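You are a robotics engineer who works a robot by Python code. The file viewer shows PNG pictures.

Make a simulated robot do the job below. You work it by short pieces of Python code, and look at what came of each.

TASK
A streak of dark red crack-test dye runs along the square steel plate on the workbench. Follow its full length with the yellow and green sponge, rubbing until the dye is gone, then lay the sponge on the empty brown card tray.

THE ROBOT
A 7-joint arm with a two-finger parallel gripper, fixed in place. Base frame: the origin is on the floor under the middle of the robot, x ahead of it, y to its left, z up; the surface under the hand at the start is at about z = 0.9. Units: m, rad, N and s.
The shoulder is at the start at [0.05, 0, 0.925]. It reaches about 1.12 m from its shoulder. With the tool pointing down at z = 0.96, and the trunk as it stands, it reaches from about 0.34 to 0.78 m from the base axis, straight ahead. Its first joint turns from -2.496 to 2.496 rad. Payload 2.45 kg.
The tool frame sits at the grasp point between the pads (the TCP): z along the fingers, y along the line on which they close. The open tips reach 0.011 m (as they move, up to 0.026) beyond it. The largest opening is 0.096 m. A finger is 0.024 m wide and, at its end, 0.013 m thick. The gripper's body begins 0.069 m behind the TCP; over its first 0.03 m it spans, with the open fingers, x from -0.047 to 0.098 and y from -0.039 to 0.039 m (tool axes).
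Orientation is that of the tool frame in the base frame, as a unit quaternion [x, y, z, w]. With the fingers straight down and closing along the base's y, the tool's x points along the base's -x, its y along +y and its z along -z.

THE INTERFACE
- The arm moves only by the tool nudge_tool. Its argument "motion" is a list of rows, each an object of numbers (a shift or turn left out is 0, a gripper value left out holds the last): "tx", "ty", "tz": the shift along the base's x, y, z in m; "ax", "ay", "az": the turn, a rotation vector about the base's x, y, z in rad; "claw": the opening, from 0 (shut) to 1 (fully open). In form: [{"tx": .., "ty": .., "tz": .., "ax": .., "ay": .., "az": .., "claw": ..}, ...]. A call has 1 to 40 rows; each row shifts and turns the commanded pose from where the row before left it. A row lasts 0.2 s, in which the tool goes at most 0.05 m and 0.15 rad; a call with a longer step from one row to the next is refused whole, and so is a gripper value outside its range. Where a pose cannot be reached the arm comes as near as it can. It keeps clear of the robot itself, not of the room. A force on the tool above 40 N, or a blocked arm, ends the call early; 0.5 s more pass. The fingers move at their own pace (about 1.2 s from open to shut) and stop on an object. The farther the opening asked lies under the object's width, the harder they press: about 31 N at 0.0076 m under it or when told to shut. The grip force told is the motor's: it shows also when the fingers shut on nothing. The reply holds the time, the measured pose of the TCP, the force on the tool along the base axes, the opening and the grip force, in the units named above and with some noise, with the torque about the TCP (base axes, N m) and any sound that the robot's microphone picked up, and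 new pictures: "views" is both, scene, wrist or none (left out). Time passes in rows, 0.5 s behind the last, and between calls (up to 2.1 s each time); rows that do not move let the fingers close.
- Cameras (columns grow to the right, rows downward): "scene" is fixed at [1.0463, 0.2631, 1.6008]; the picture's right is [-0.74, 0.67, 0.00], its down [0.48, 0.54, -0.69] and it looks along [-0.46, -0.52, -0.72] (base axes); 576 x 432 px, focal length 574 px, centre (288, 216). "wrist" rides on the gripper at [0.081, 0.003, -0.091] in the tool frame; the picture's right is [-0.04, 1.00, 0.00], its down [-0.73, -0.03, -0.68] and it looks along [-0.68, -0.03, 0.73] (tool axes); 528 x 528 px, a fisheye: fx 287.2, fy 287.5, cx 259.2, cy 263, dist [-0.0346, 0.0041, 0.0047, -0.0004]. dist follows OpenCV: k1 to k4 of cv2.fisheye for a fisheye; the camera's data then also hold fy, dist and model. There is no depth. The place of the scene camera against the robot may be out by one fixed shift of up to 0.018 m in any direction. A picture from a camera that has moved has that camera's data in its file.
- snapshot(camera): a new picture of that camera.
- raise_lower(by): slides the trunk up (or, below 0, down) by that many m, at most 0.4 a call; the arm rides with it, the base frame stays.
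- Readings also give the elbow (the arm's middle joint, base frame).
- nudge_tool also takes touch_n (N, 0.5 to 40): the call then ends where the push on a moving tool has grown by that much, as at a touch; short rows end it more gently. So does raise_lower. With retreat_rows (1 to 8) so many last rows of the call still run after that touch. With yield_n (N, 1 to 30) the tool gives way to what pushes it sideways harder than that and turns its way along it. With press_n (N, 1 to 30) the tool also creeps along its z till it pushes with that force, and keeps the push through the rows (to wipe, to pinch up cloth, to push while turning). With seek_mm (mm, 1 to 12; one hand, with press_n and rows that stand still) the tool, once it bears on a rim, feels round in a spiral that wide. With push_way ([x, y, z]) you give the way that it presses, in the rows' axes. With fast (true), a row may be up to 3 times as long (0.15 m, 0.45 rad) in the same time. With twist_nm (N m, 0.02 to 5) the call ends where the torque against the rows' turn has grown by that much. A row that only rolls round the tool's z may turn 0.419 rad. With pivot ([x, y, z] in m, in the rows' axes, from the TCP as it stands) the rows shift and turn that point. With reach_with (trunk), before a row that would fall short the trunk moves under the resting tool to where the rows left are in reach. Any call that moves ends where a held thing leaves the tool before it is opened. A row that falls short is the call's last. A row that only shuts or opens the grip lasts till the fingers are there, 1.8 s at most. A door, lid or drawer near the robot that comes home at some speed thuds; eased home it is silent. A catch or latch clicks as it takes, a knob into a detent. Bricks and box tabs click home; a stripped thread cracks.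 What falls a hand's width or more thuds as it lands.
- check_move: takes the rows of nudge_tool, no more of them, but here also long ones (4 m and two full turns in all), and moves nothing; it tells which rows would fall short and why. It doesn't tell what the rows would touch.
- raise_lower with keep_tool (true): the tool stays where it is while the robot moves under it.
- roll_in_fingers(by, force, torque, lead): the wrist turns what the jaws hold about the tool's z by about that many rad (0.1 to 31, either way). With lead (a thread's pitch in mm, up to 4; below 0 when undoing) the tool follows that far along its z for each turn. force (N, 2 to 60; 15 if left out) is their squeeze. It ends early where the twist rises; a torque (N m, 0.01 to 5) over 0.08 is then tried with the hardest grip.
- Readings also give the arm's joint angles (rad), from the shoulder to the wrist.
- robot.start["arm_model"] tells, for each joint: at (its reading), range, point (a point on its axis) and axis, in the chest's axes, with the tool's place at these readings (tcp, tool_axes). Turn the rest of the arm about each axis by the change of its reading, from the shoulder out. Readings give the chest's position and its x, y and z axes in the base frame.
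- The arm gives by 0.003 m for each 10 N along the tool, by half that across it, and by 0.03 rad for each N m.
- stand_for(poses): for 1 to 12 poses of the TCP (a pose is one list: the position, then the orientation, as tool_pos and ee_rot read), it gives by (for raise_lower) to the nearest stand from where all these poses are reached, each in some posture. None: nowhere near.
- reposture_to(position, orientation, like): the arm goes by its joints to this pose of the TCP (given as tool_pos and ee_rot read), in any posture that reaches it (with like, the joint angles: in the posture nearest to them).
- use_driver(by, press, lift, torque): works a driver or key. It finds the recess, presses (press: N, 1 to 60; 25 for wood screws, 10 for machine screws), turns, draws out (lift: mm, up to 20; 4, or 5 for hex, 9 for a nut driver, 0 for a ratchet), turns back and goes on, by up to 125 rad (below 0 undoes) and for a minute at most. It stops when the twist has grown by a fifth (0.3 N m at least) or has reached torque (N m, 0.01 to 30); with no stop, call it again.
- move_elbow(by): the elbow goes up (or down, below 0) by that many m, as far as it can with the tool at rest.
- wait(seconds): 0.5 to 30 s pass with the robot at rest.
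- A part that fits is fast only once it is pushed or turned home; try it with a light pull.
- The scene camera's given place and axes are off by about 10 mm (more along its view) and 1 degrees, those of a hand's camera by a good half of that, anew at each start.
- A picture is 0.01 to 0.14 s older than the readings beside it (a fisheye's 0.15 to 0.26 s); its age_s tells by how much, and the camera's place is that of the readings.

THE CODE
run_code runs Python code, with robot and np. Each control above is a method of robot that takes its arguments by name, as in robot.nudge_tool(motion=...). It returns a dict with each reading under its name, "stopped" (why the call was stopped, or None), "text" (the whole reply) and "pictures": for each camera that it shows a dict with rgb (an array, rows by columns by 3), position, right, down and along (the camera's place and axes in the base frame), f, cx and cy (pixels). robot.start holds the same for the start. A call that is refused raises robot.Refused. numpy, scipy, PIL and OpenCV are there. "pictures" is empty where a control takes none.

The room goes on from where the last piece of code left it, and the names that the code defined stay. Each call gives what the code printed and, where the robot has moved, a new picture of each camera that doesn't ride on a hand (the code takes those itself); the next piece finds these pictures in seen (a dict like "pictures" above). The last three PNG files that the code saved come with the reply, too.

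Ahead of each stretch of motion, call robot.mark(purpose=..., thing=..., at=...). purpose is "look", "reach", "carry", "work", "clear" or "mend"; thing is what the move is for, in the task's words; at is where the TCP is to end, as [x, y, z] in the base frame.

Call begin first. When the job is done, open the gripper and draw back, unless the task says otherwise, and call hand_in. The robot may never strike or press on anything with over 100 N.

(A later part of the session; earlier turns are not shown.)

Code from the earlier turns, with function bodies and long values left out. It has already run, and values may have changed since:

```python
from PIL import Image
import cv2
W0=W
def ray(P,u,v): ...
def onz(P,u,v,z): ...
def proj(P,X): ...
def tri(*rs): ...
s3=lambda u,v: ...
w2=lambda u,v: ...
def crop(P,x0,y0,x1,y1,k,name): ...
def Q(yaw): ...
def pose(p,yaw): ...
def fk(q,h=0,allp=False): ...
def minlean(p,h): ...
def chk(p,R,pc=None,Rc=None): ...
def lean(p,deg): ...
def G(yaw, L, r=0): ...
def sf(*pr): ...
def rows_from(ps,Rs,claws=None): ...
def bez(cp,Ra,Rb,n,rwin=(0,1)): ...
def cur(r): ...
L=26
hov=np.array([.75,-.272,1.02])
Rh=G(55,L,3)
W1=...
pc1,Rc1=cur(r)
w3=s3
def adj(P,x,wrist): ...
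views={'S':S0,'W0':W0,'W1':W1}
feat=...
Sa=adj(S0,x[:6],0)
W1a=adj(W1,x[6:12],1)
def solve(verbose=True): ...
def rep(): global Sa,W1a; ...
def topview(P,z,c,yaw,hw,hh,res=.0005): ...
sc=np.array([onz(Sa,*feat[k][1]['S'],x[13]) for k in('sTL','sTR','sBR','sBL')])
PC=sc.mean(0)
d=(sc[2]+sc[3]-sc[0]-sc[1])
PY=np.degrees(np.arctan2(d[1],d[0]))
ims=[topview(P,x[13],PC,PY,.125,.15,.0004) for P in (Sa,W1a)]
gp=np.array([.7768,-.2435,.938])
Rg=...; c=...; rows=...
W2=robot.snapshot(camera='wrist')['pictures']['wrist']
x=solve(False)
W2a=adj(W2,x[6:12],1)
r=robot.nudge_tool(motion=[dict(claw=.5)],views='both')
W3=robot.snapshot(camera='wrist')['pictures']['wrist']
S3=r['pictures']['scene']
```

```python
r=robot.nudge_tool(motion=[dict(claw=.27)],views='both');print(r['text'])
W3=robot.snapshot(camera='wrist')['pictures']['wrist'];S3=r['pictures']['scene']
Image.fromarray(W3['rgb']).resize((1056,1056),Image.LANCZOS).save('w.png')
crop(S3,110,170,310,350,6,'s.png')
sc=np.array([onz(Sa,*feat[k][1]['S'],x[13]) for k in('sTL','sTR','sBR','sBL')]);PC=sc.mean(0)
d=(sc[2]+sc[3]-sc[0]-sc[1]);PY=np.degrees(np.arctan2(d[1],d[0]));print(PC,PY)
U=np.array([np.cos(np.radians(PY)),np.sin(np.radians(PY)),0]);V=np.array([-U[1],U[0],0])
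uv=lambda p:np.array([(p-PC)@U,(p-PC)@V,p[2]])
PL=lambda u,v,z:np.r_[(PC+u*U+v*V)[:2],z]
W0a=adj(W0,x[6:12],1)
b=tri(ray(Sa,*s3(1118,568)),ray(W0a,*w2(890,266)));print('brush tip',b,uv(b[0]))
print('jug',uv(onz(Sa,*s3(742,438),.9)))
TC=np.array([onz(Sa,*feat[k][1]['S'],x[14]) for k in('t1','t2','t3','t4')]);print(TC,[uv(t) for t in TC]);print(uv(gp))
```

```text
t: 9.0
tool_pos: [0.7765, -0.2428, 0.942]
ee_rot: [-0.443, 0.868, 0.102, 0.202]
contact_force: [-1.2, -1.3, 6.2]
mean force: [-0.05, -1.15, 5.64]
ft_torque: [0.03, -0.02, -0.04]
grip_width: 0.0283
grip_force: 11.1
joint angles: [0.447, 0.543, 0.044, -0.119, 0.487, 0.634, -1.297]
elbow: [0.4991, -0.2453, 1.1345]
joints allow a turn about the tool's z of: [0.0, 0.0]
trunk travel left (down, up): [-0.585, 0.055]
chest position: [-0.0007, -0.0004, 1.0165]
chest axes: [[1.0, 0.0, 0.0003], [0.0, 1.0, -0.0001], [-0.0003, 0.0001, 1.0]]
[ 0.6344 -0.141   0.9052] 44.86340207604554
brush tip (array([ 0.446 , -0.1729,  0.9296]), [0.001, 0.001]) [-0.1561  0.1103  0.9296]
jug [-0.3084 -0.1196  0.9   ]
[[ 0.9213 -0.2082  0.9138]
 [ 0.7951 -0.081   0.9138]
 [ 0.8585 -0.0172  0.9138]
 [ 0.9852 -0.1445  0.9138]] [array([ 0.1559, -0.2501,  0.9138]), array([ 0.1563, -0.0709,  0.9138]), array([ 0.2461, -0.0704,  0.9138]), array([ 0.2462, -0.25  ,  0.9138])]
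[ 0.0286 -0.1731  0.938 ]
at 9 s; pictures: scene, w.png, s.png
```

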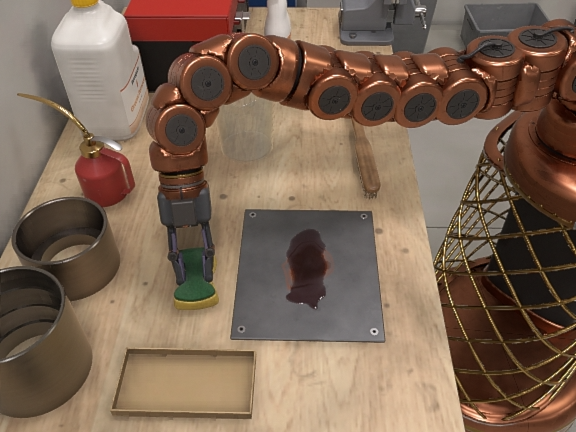

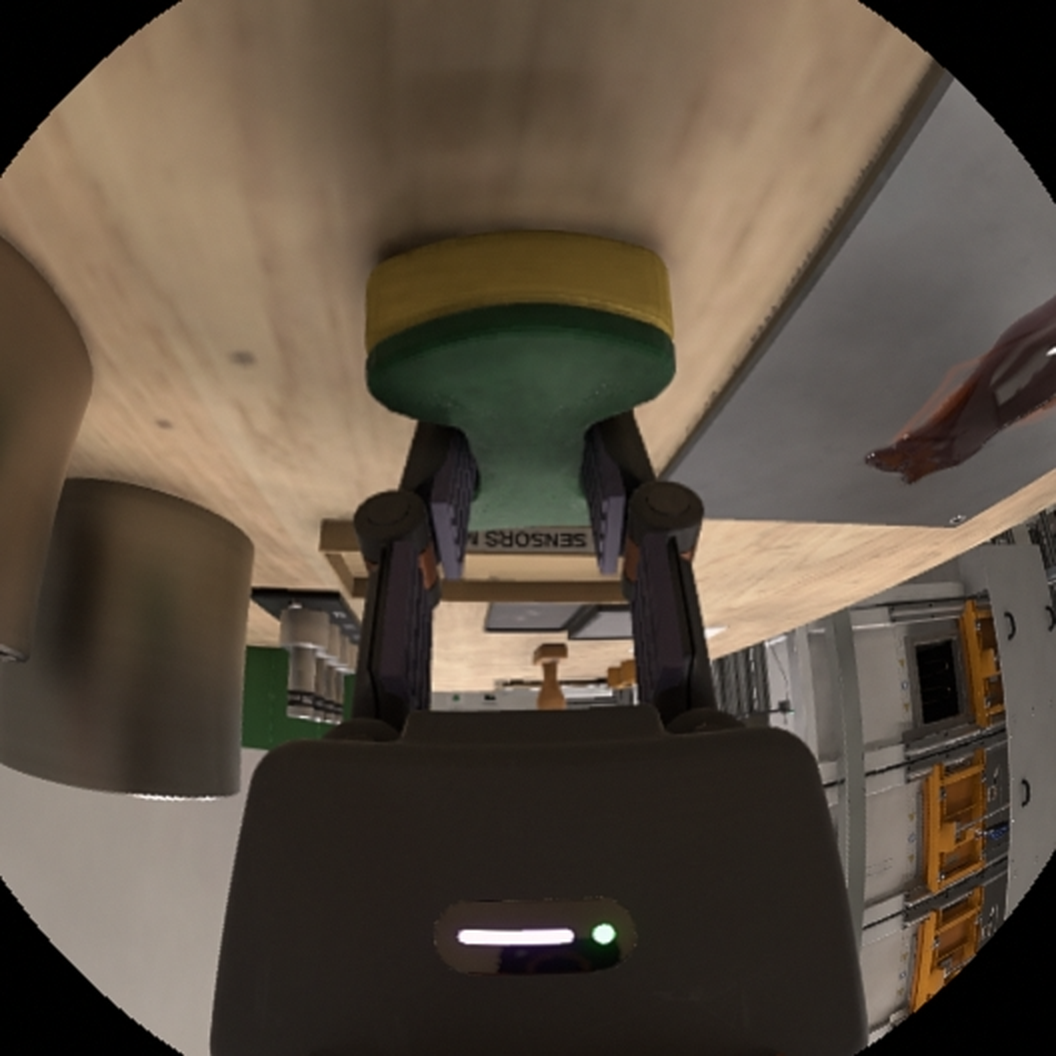

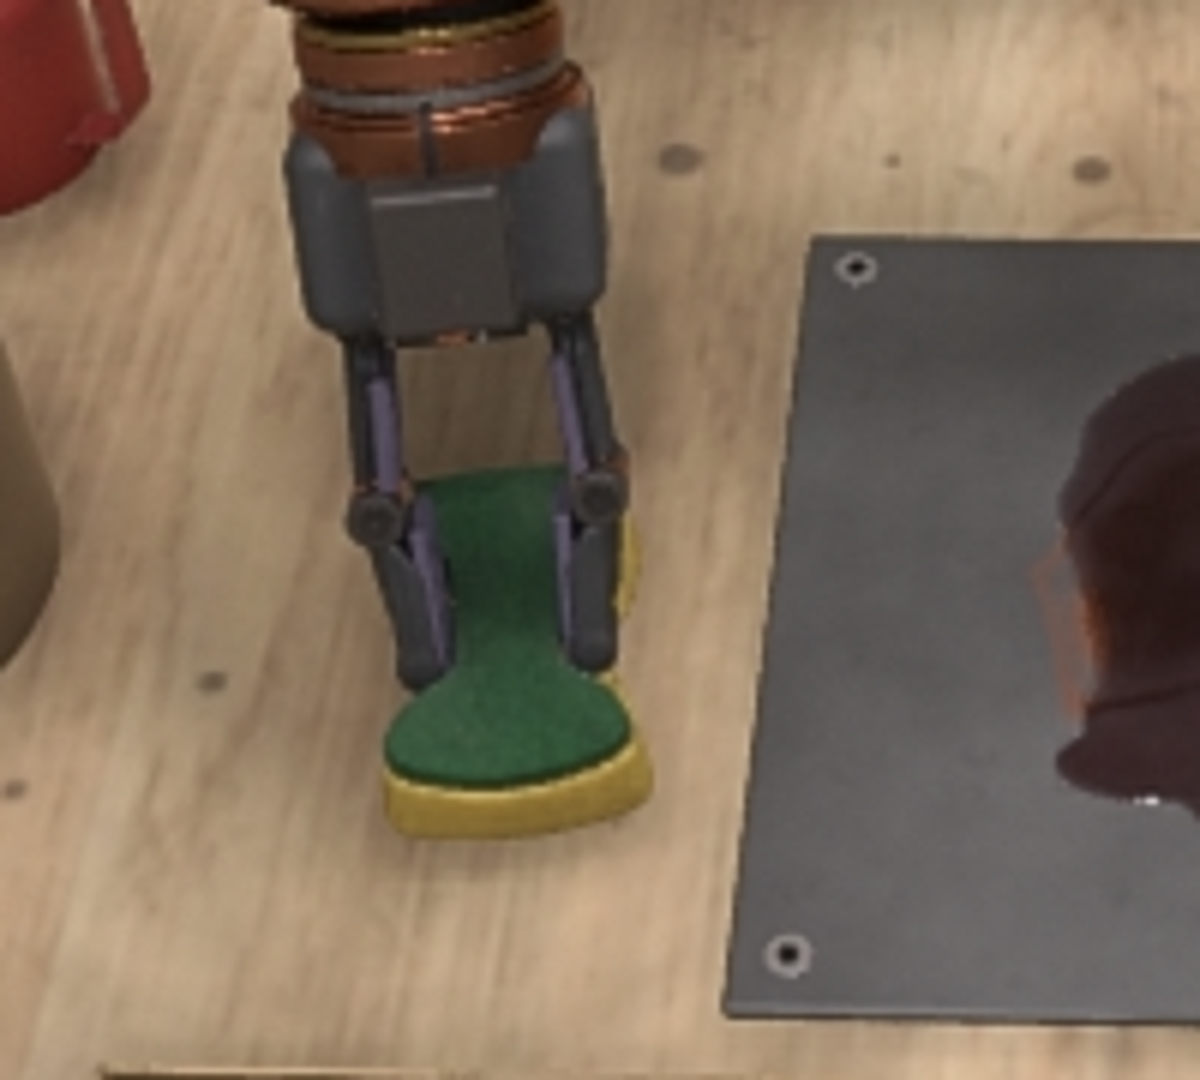

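```python
pc,Rc=cur(r)
Rw=G(PY-90,L,0)
st=PL(.098,.003,.957)
ps,Rs=bez([pc,pc+[-.012,0,.06],st+[0,-.01,.05],st],Rg,Rw,20,rwin=(.06,.97))
rows=rows_from(ps,Rs);print(max(np.linalg.norm([q['ax'],q['ay'],q['az']]) for q in rows))
c=robot.check_move(motion=rows+[dict(tz=-.012),dict(tx=-.2*U[0],ty=-.2*U[1]),dict(tx=.2*U[0],ty=.2*U[1])]);print(c['text'])
def show(r):
    global Wn,Sn
    Wn=robot.snapshot(camera='wrist')['pictures']['wrist'];Sn=robot.snapshot(camera='scene')['pictures']['scene']
    Image.fromarray(Wn['rgb']).resize((1056,1056),Image.LANCZOS).save('w.png')
    crop(Sn,205,185,415,360,6,'s.png')
    p,R=cur(r);print('uv',uv(p),'rot err',(R*Rw.inv()).as_rotvec())
if 'every row' in c['text']:
    robot.mark(purpose='carry',thing='yellow and green sponge',at=list(map(float,st)))
    r=robot.nudge_tool(motion=rows);print(r['text']);show(r)
```

```text
0.14210419904620064
every row is in reach
t: 13.1
tool_pos: [0.7027, -0.0713, 0.9541]
ee_rot: [0.371, 0.9, -0.086, 0.21]
contact_force: [0.5, 0.2, 1.9]
ft_torque: [-0.07, -0.06, 0.02]
grip_width: 0.0283
grip_force: 9.2
joint angles: [0.541, 0.218, -0.492, 0.284, 0.438, 0.279, 0.817]
elbow: [0.42, 0.0515, 1.2868]
joints allow a turn about the tool's z of: [2.094, -4.014]
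trunk travel left (down, up): [-0.59, 0.05]
chest position: [-0.0004, -0.0003, 1.0164]
chest axes: [[1.0, 0.0, 0.0], [0.0, 1.0, -0.0001], [0.0, 0.0001, 1.0]]
uv [0.0976 0.0012 0.9541] rot err [-0.0023 -0.0037  0.006 ]
at 13 s; pictures: scene, w.png, s.png
```

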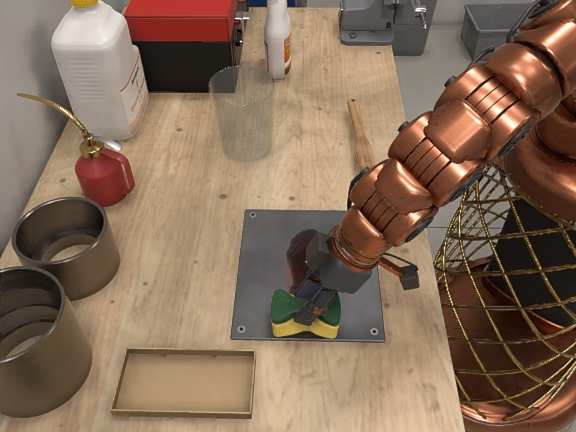

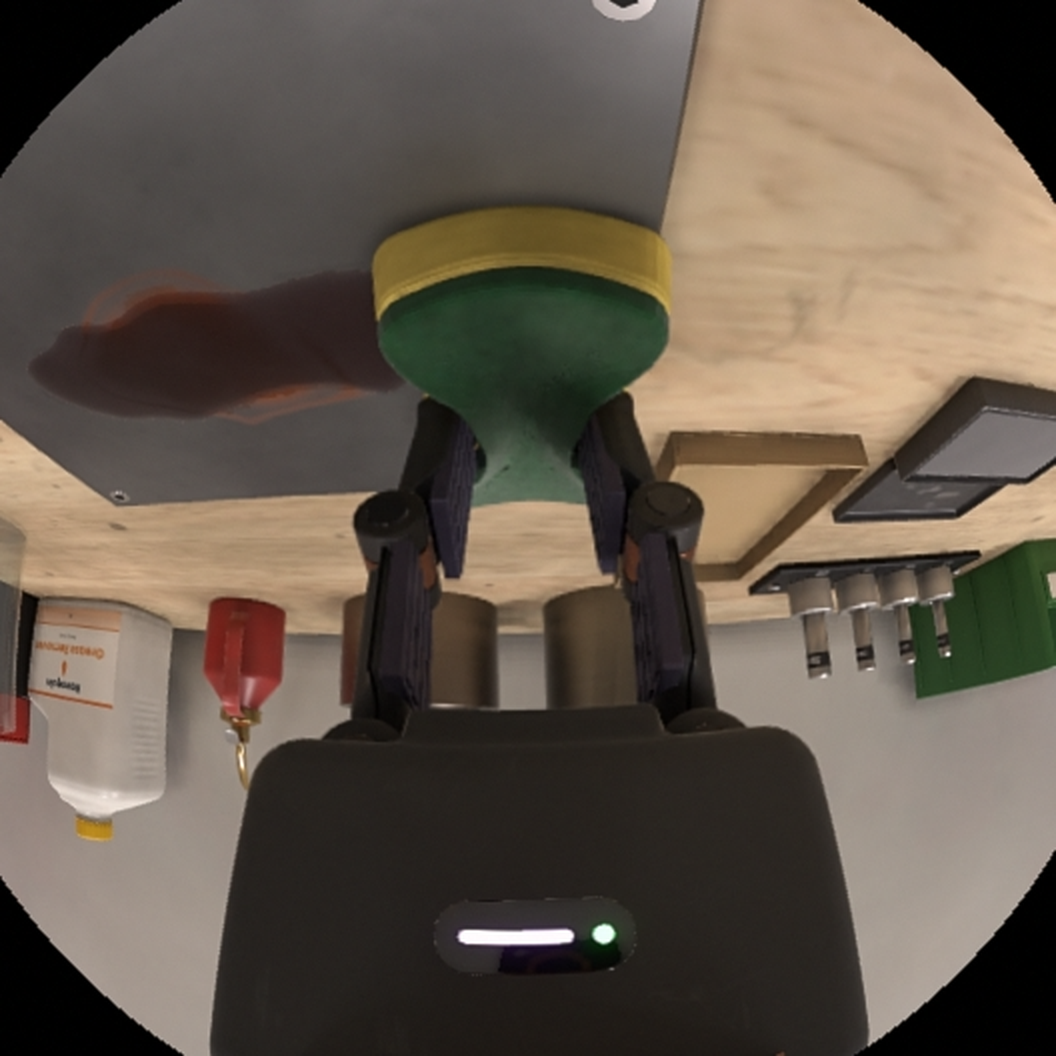

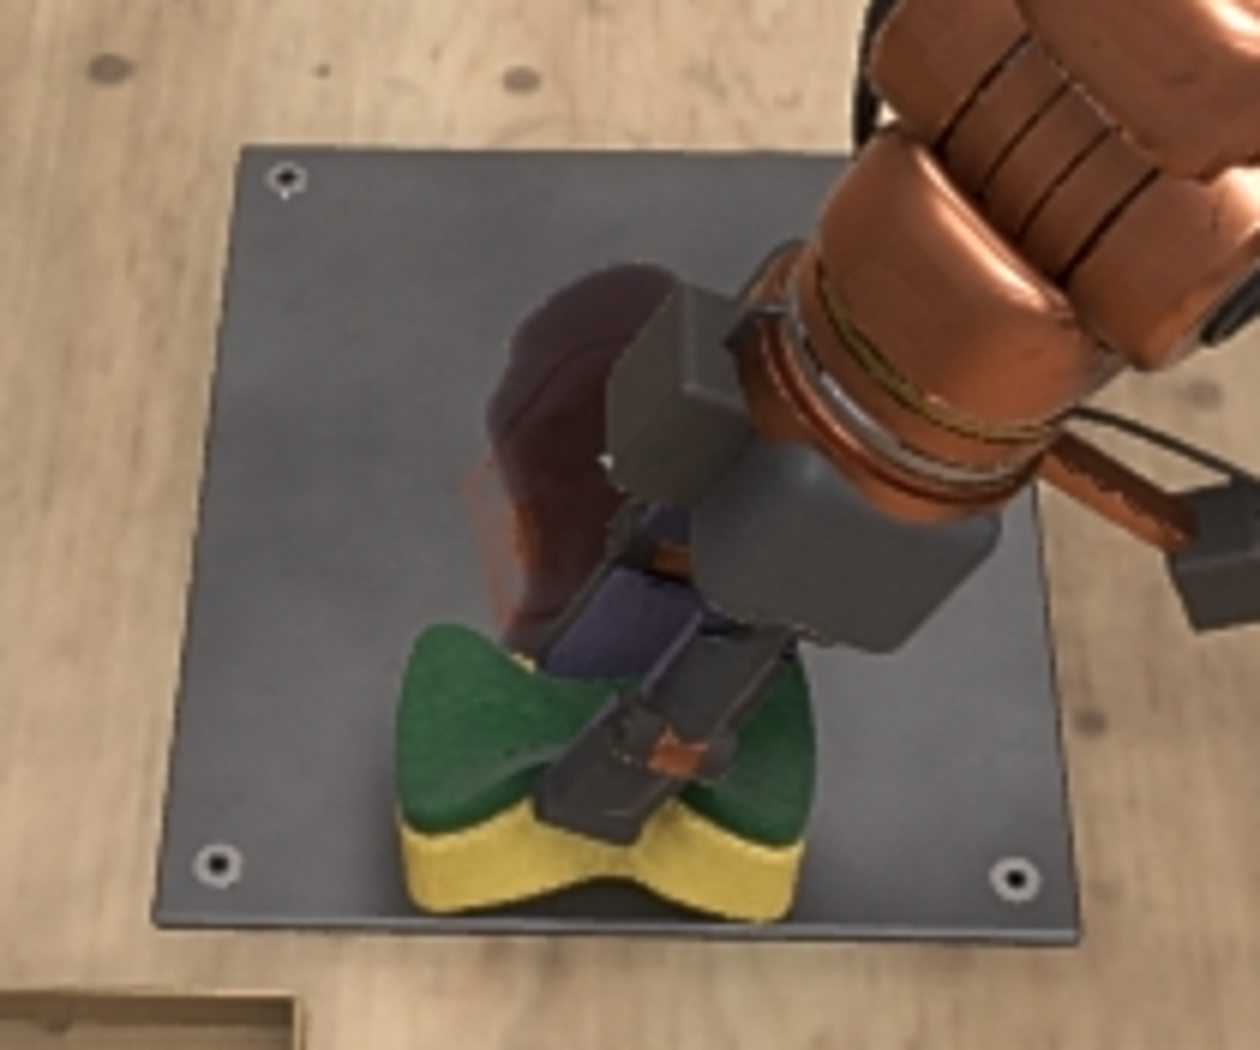

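```python
def stroke(du,dv=0,n=12):
    t=np.linspace(0,1,n+1);s=(1-np.cos(np.pi*t))/2
    return [dict(tx=float((du*U[0]+dv*V[0])*k),ty=float((du*U[1]+dv*V[1])*k)) for k in np.diff(s)]
robot.mark(purpose='work',thing='streak of dye on the steel plate',at=list(map(float,PL(-.095,.003,.947))))
rows=[dict(tz=-.002),dict(tz=-.001),dict(tz=0),dict(tz=0)]+stroke(-.193,.002,14)
r=robot.nudge_tool(motion=rows,press_n=7,push_way=[0,0,-1]);print(r['text']);show(r)
```

```text
t: 17.1
tool_pos: [0.5632, -0.2033, 0.9477]
ee_rot: [0.372, 0.9, -0.085, 0.21]
contact_force: [1.8, 1.4, 7.1]
ft_torque: [0.06, -0.08, 0.05]
grip_width: 0.029
grip_force: 10.6
joint angles: [0.391, 0.148, -0.218, 0.499, 0.408, 0.101, 0.297]
elbow: [0.367, -0.0354, 1.3483]
joints allow a turn about the tool's z of: [3.142, -4.363]
trunk travel left (down, up): [-0.59, 0.05]
chest position: [-0.0005, -0.0002, 1.0163]
chest axes: [[1.0, 0.0, 0.0001], [0.0, 1.0, -0.0002], [-0.0001, 0.0002, 1.0]]
uv [-0.0944  0.006   0.9477] rot err [-0.0001 -0.0047  0.0046]
at 17 s; pictures: scene, w.png, s.png
```

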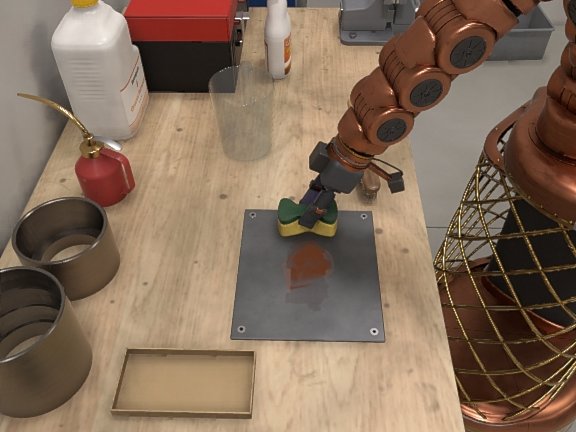

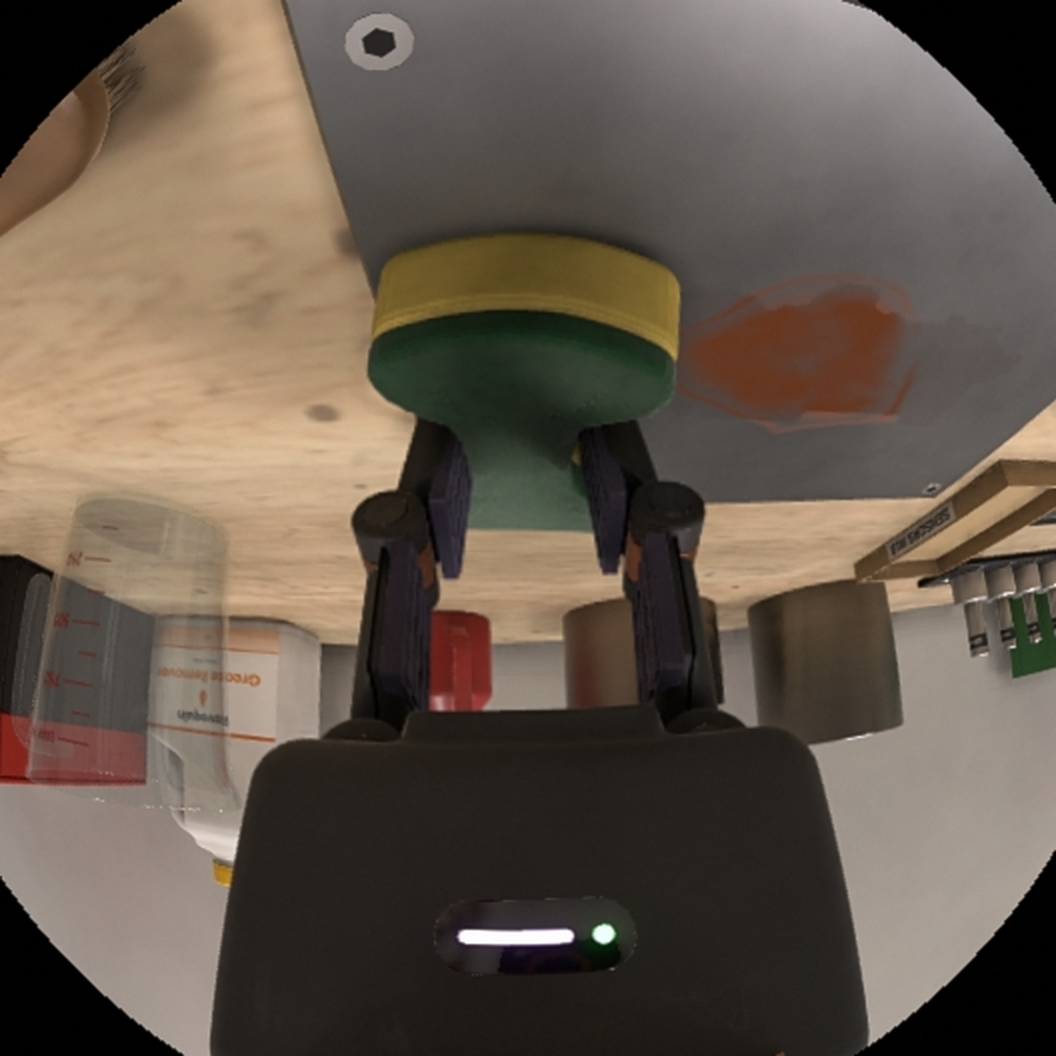

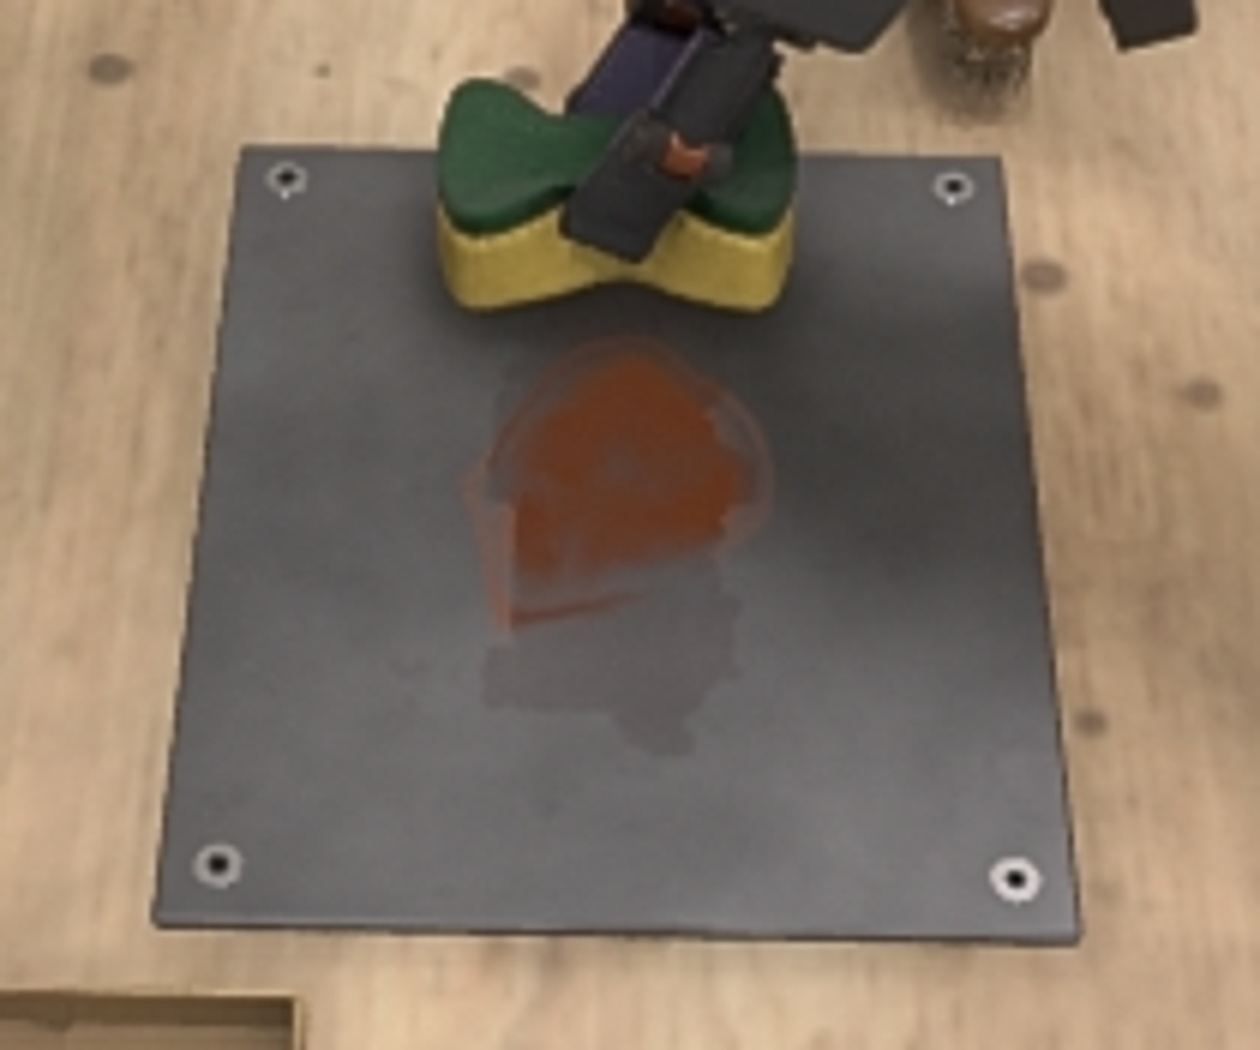

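```python
robot.mark(purpose='work',thing='streak of dye on the steel plate',at=list(map(float,PL(-.09,.003,.946))))
rows=stroke(.18,-.007,10)+stroke(-.17,.001,10)+stroke(.17,.003,10)+stroke(-.176,0,10)
r=robot.nudge_tool(motion=rows,press_n=9,push_way=[0,0,-1]);print(r['text']);show(r)
```

```text
t: 25.6
tool_pos: [0.5676, -0.2024, 0.9427]
ee_rot: [0.374, 0.899, -0.084, 0.211]
contact_force: [2.8, 2.8, 9.4]
ft_torque: [0.03, -0.16, 0.02]
grip_width: 0.0292
grip_force: 11.7
joint angles: [0.389, 0.154, -0.222, 0.496, 0.403, 0.101, 0.318]
elbow: [0.3709, -0.0323, 1.3427]
joints allow a turn about the tool's z of: [3.142, -4.363]
trunk travel left (down, up): [-0.59, 0.05]
chest position: [-0.0006, -0.0001, 1.0163]
chest axes: [[1.0, 0.0001, 0.0002], [-0.0001, 1.0, -0.0003], [-0.0002, 0.0003, 1.0]]
uv [-0.0907  0.0036  0.9427] rot err [ 0.0016 -0.008   0.0009]
at 26 s; pictures: scene, w.png, s.png
```

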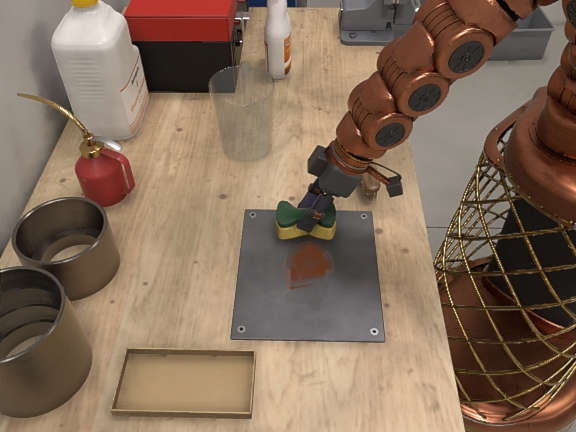

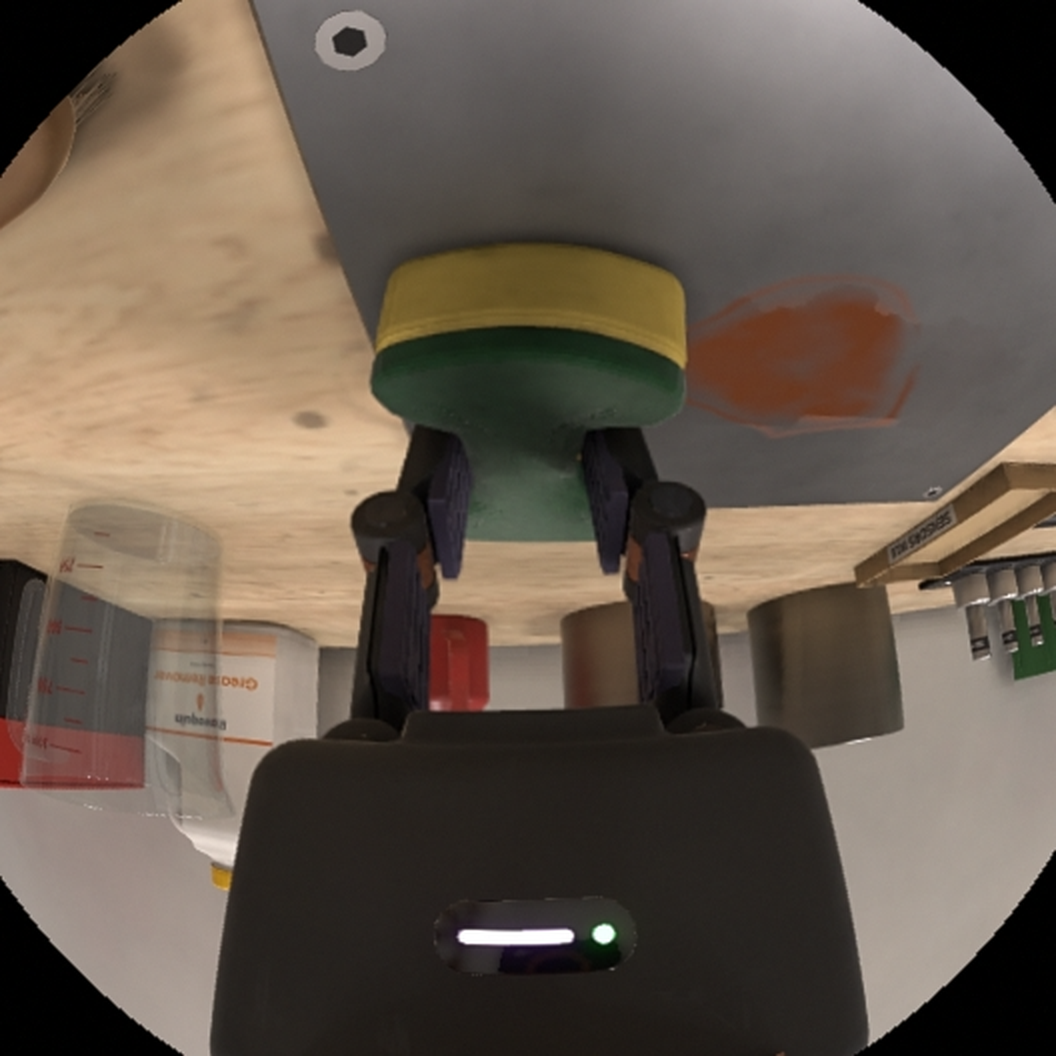

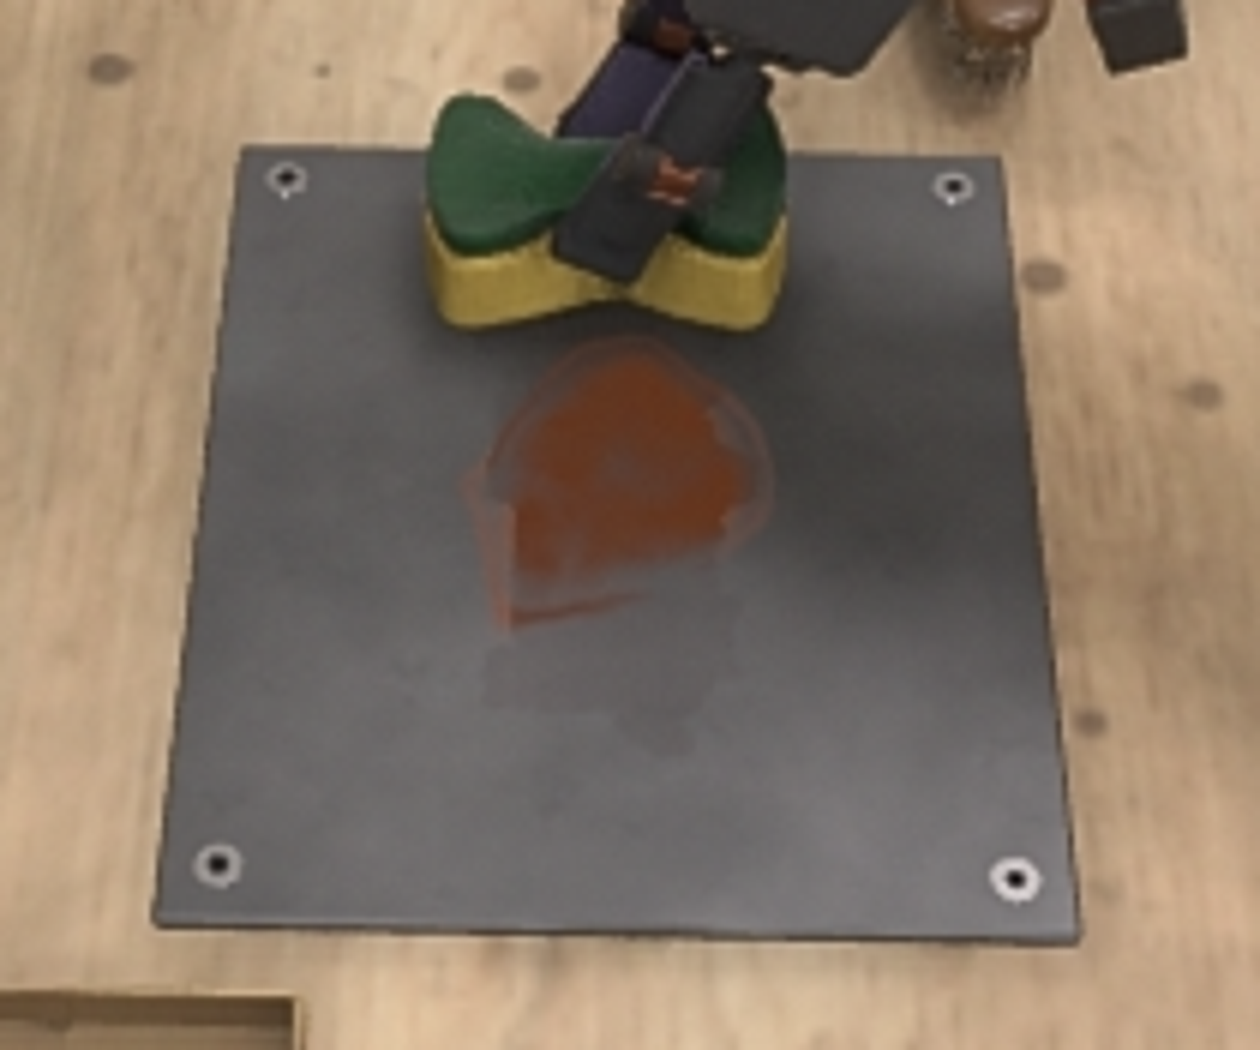

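```python
hist=[]
def avg(cam,n=8):
    Ps=[robot.snapshot(camera=cam)['pictures'][cam] for i in range(n)]
    P=dict(Ps[-1]);P['rgb']=np.mean([p['rgb'].astype(np.float32) for p in Ps],0);return P
def meas():
    P=adj(avg('scene'),x[:6],0);T=topview(P,x[13],PC,PY,.11,.13,.0005)
    red=(T[...,0]-T[...,2])/T.sum(2)*3
    base=np.median(red[150:400,40:110]);red=red-base
    hist.append((T,red));reg=red[150:360,120:320]
    print('red sum',reg.sum().round(0),'max',reg.max().round(3),'area>0.1',(reg>.1).sum()*.25,'mm2')
    A=np.clip(T*1.4,0,255).astype(np.uint8);B=cv2.applyColorMap(np.clip(np.sqrt(np.clip(red,0,9))*255,0,255).astype(np.uint8),cv2.COLORMAP_TURBO)[...,::-1]
    ims=[A,B]
    if len(hist)>1: ims.append(np.repeat(np.clip(128+(red-hist[-2][1])*600,0,255).astype(np.uint8)[...,None],3,2))
    Image.fromarray(np.hstack(ims)).save('t.png')
meas()
r=robot.nudge_tool(motion=[dict(claw=.1)]);print(r['text']);show(r)
```

```text
red sum 15170.0 max 1.148 area>0.1 6058.75 mm2
t: 26.5
tool_pos: [0.5682, -0.2024, 0.9443]
ee_rot: [0.373, 0.899, -0.086, 0.211]
contact_force: [2.2, 3.0, 12.8]
mean force: [3.01, 2.67, 11.14]
ft_torque: [0.06, -0.19, 0.03]
grip_width: 0.0185
grip_force: 24.6
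joint angles: [0.389, 0.154, -0.223, 0.496, 0.403, 0.101, 0.319]
elbow: [0.3685, -0.0311, 1.3462]
joints allow a turn about the tool's z of: [3.142, -4.363]
trunk travel left (down, up): [-0.59, 0.05]
chest position: [-0.0007, -0.0002, 1.0164]
chest axes: [[1.0, 0.0, 0.0003], [0.0, 1.0, -0.0002], [-0.0003, 0.0002, 1.0]]
uv [-0.0903  0.0031  0.9443] rot err [-0.0024 -0.0063  0.0018]
at 27 s; pictures: scene, t.png, w.png, s.png
```

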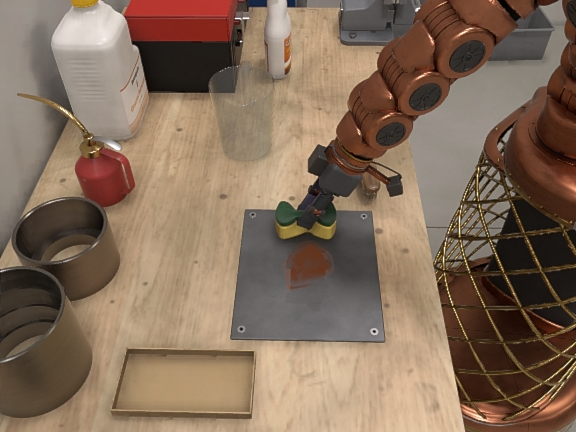

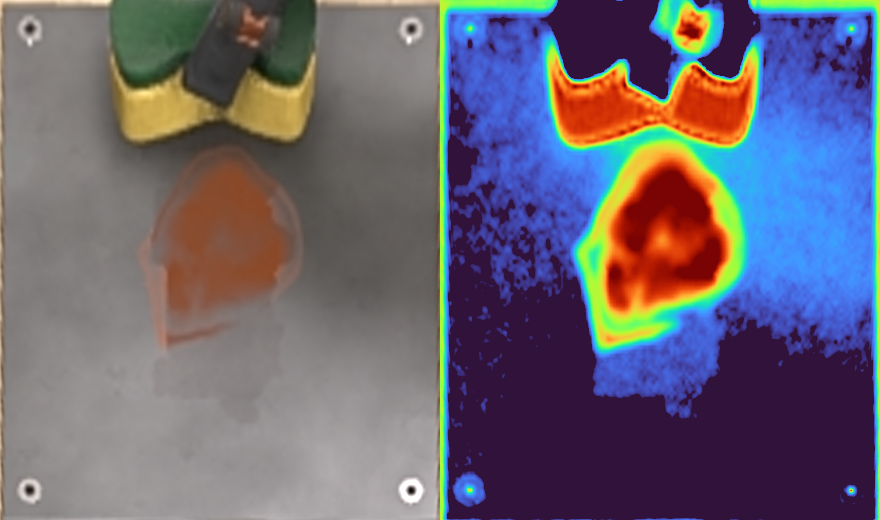

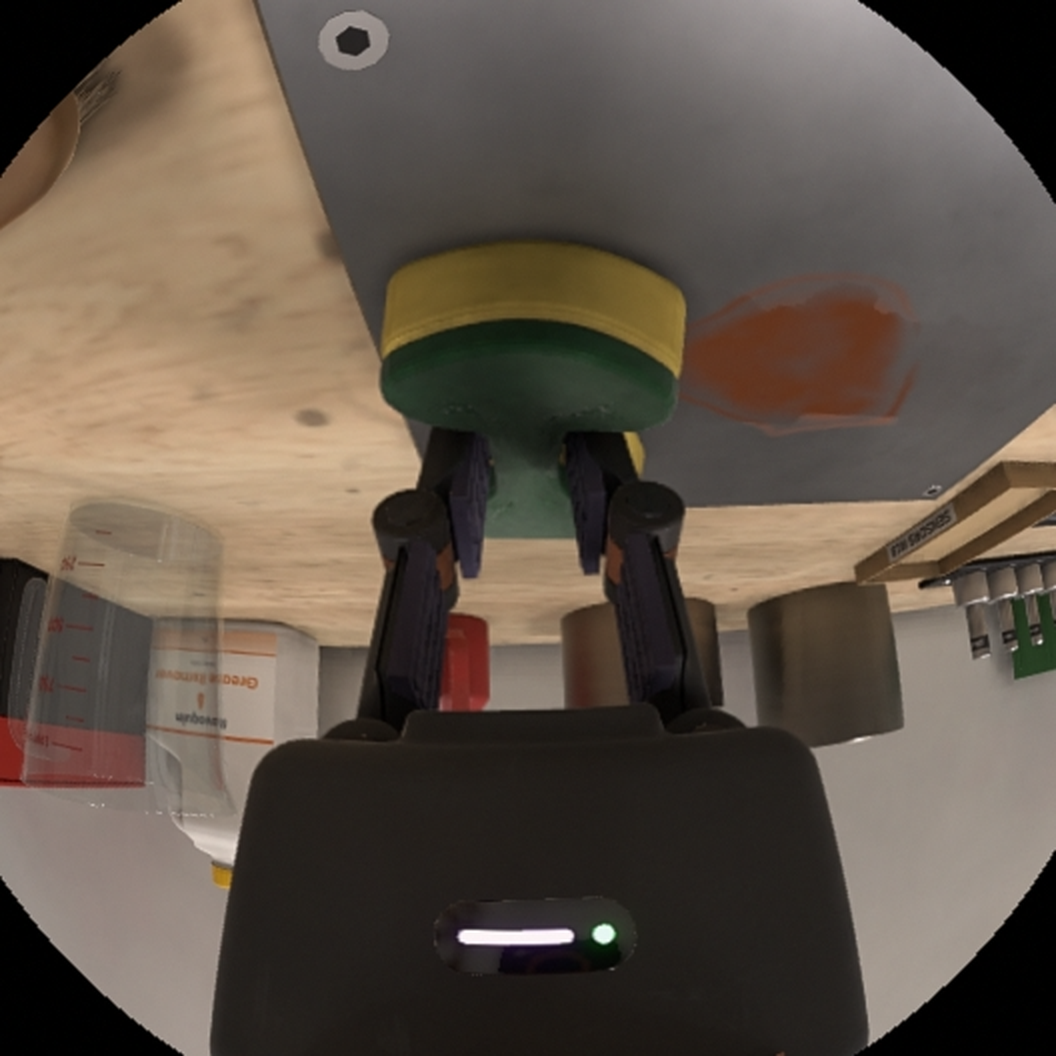

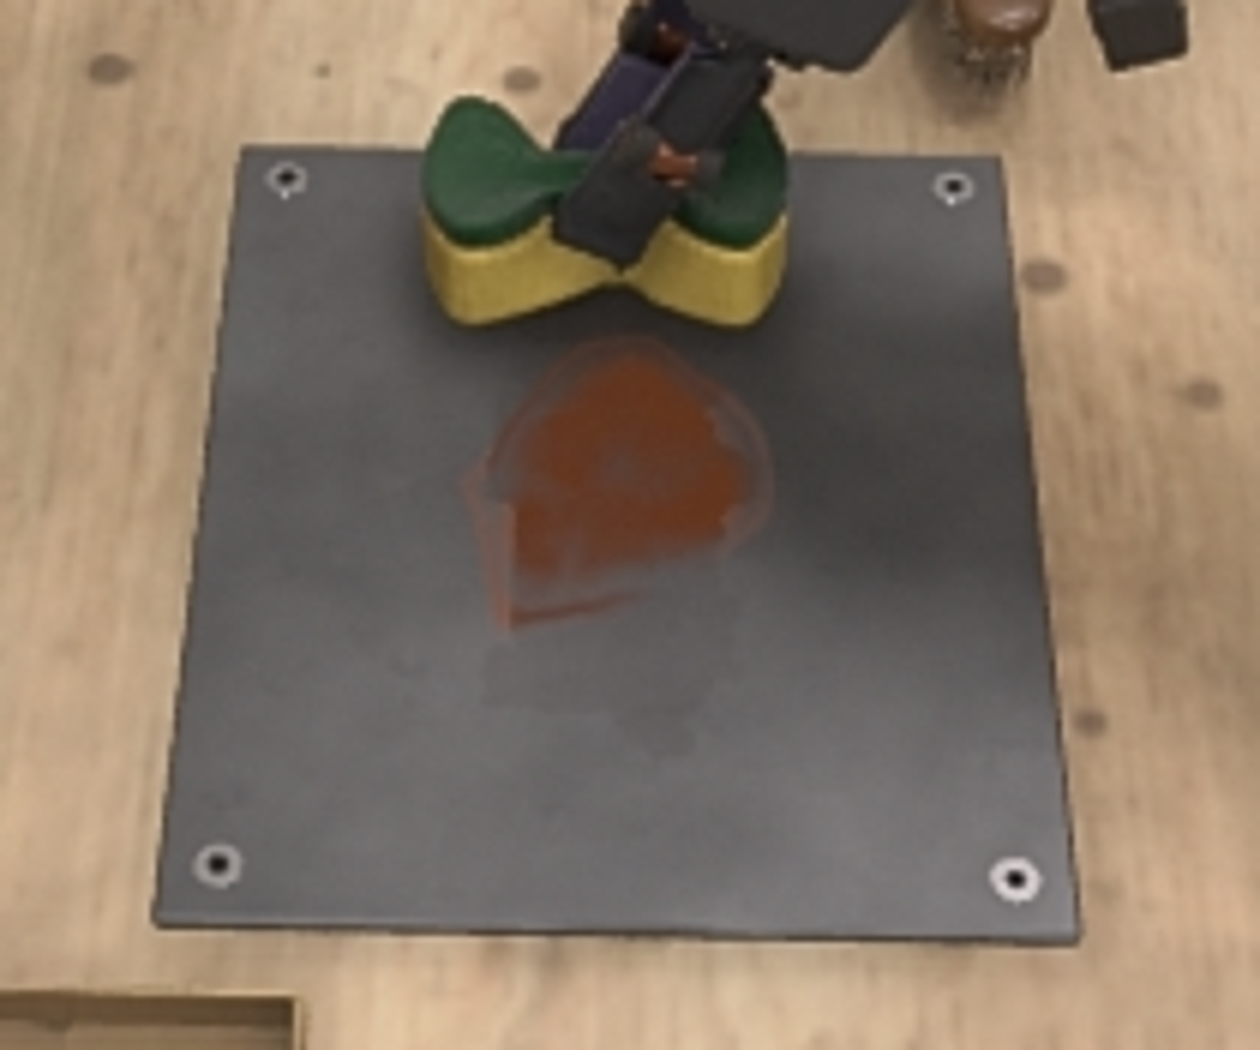

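```python
robot.mark(purpose='work',thing='streak of dye on the steel plate',at=list(map(float,PL(-.09,.003,.942))))
rows=stroke(.135,0,8)+stroke(-.095,0,6)+stroke(.095,0,6)+stroke(-.095,0,6)+stroke(.095,0,6)+stroke(-.135,0,8)
r=robot.nudge_tool(motion=rows,press_n=16,push_way=[0,0,-1]);print(r['text']);meas();show(r)
```

```text
t: 34.9
tool_pos: [0.5701, -0.2023, 0.9437]
ee_rot: [0.374, 0.899, -0.08, 0.213]
contact_force: [4.9, 5.3, 16.8]
ft_torque: [0.16, -0.29, 0.05]
grip_width: 0.0185
grip_force: 24.2
joint angles: [0.386, 0.154, -0.209, 0.496, 0.386, 0.098, 0.321]
elbow: [0.3659, -0.0373, 1.3454]
joints allow a turn about the tool's z of: [3.142, -4.363]
trunk travel left (down, up): [-0.59, 0.05]
chest position: [-0.0007, 0.0001, 1.0163]
chest axes: [[1.0, 0.0001, 0.0003], [-0.0001, 1.0, -0.0005], [-0.0003, 0.0005, 1.0]]
red sum 14889.0 max 1.144 area>0.1 6050.0 mm2
uv [-0.0888  0.0019  0.9437] rot err [ 0.0073 -0.0146  0.0029]
at 35 s; pictures: scene, t.png, w.png, s.png
```

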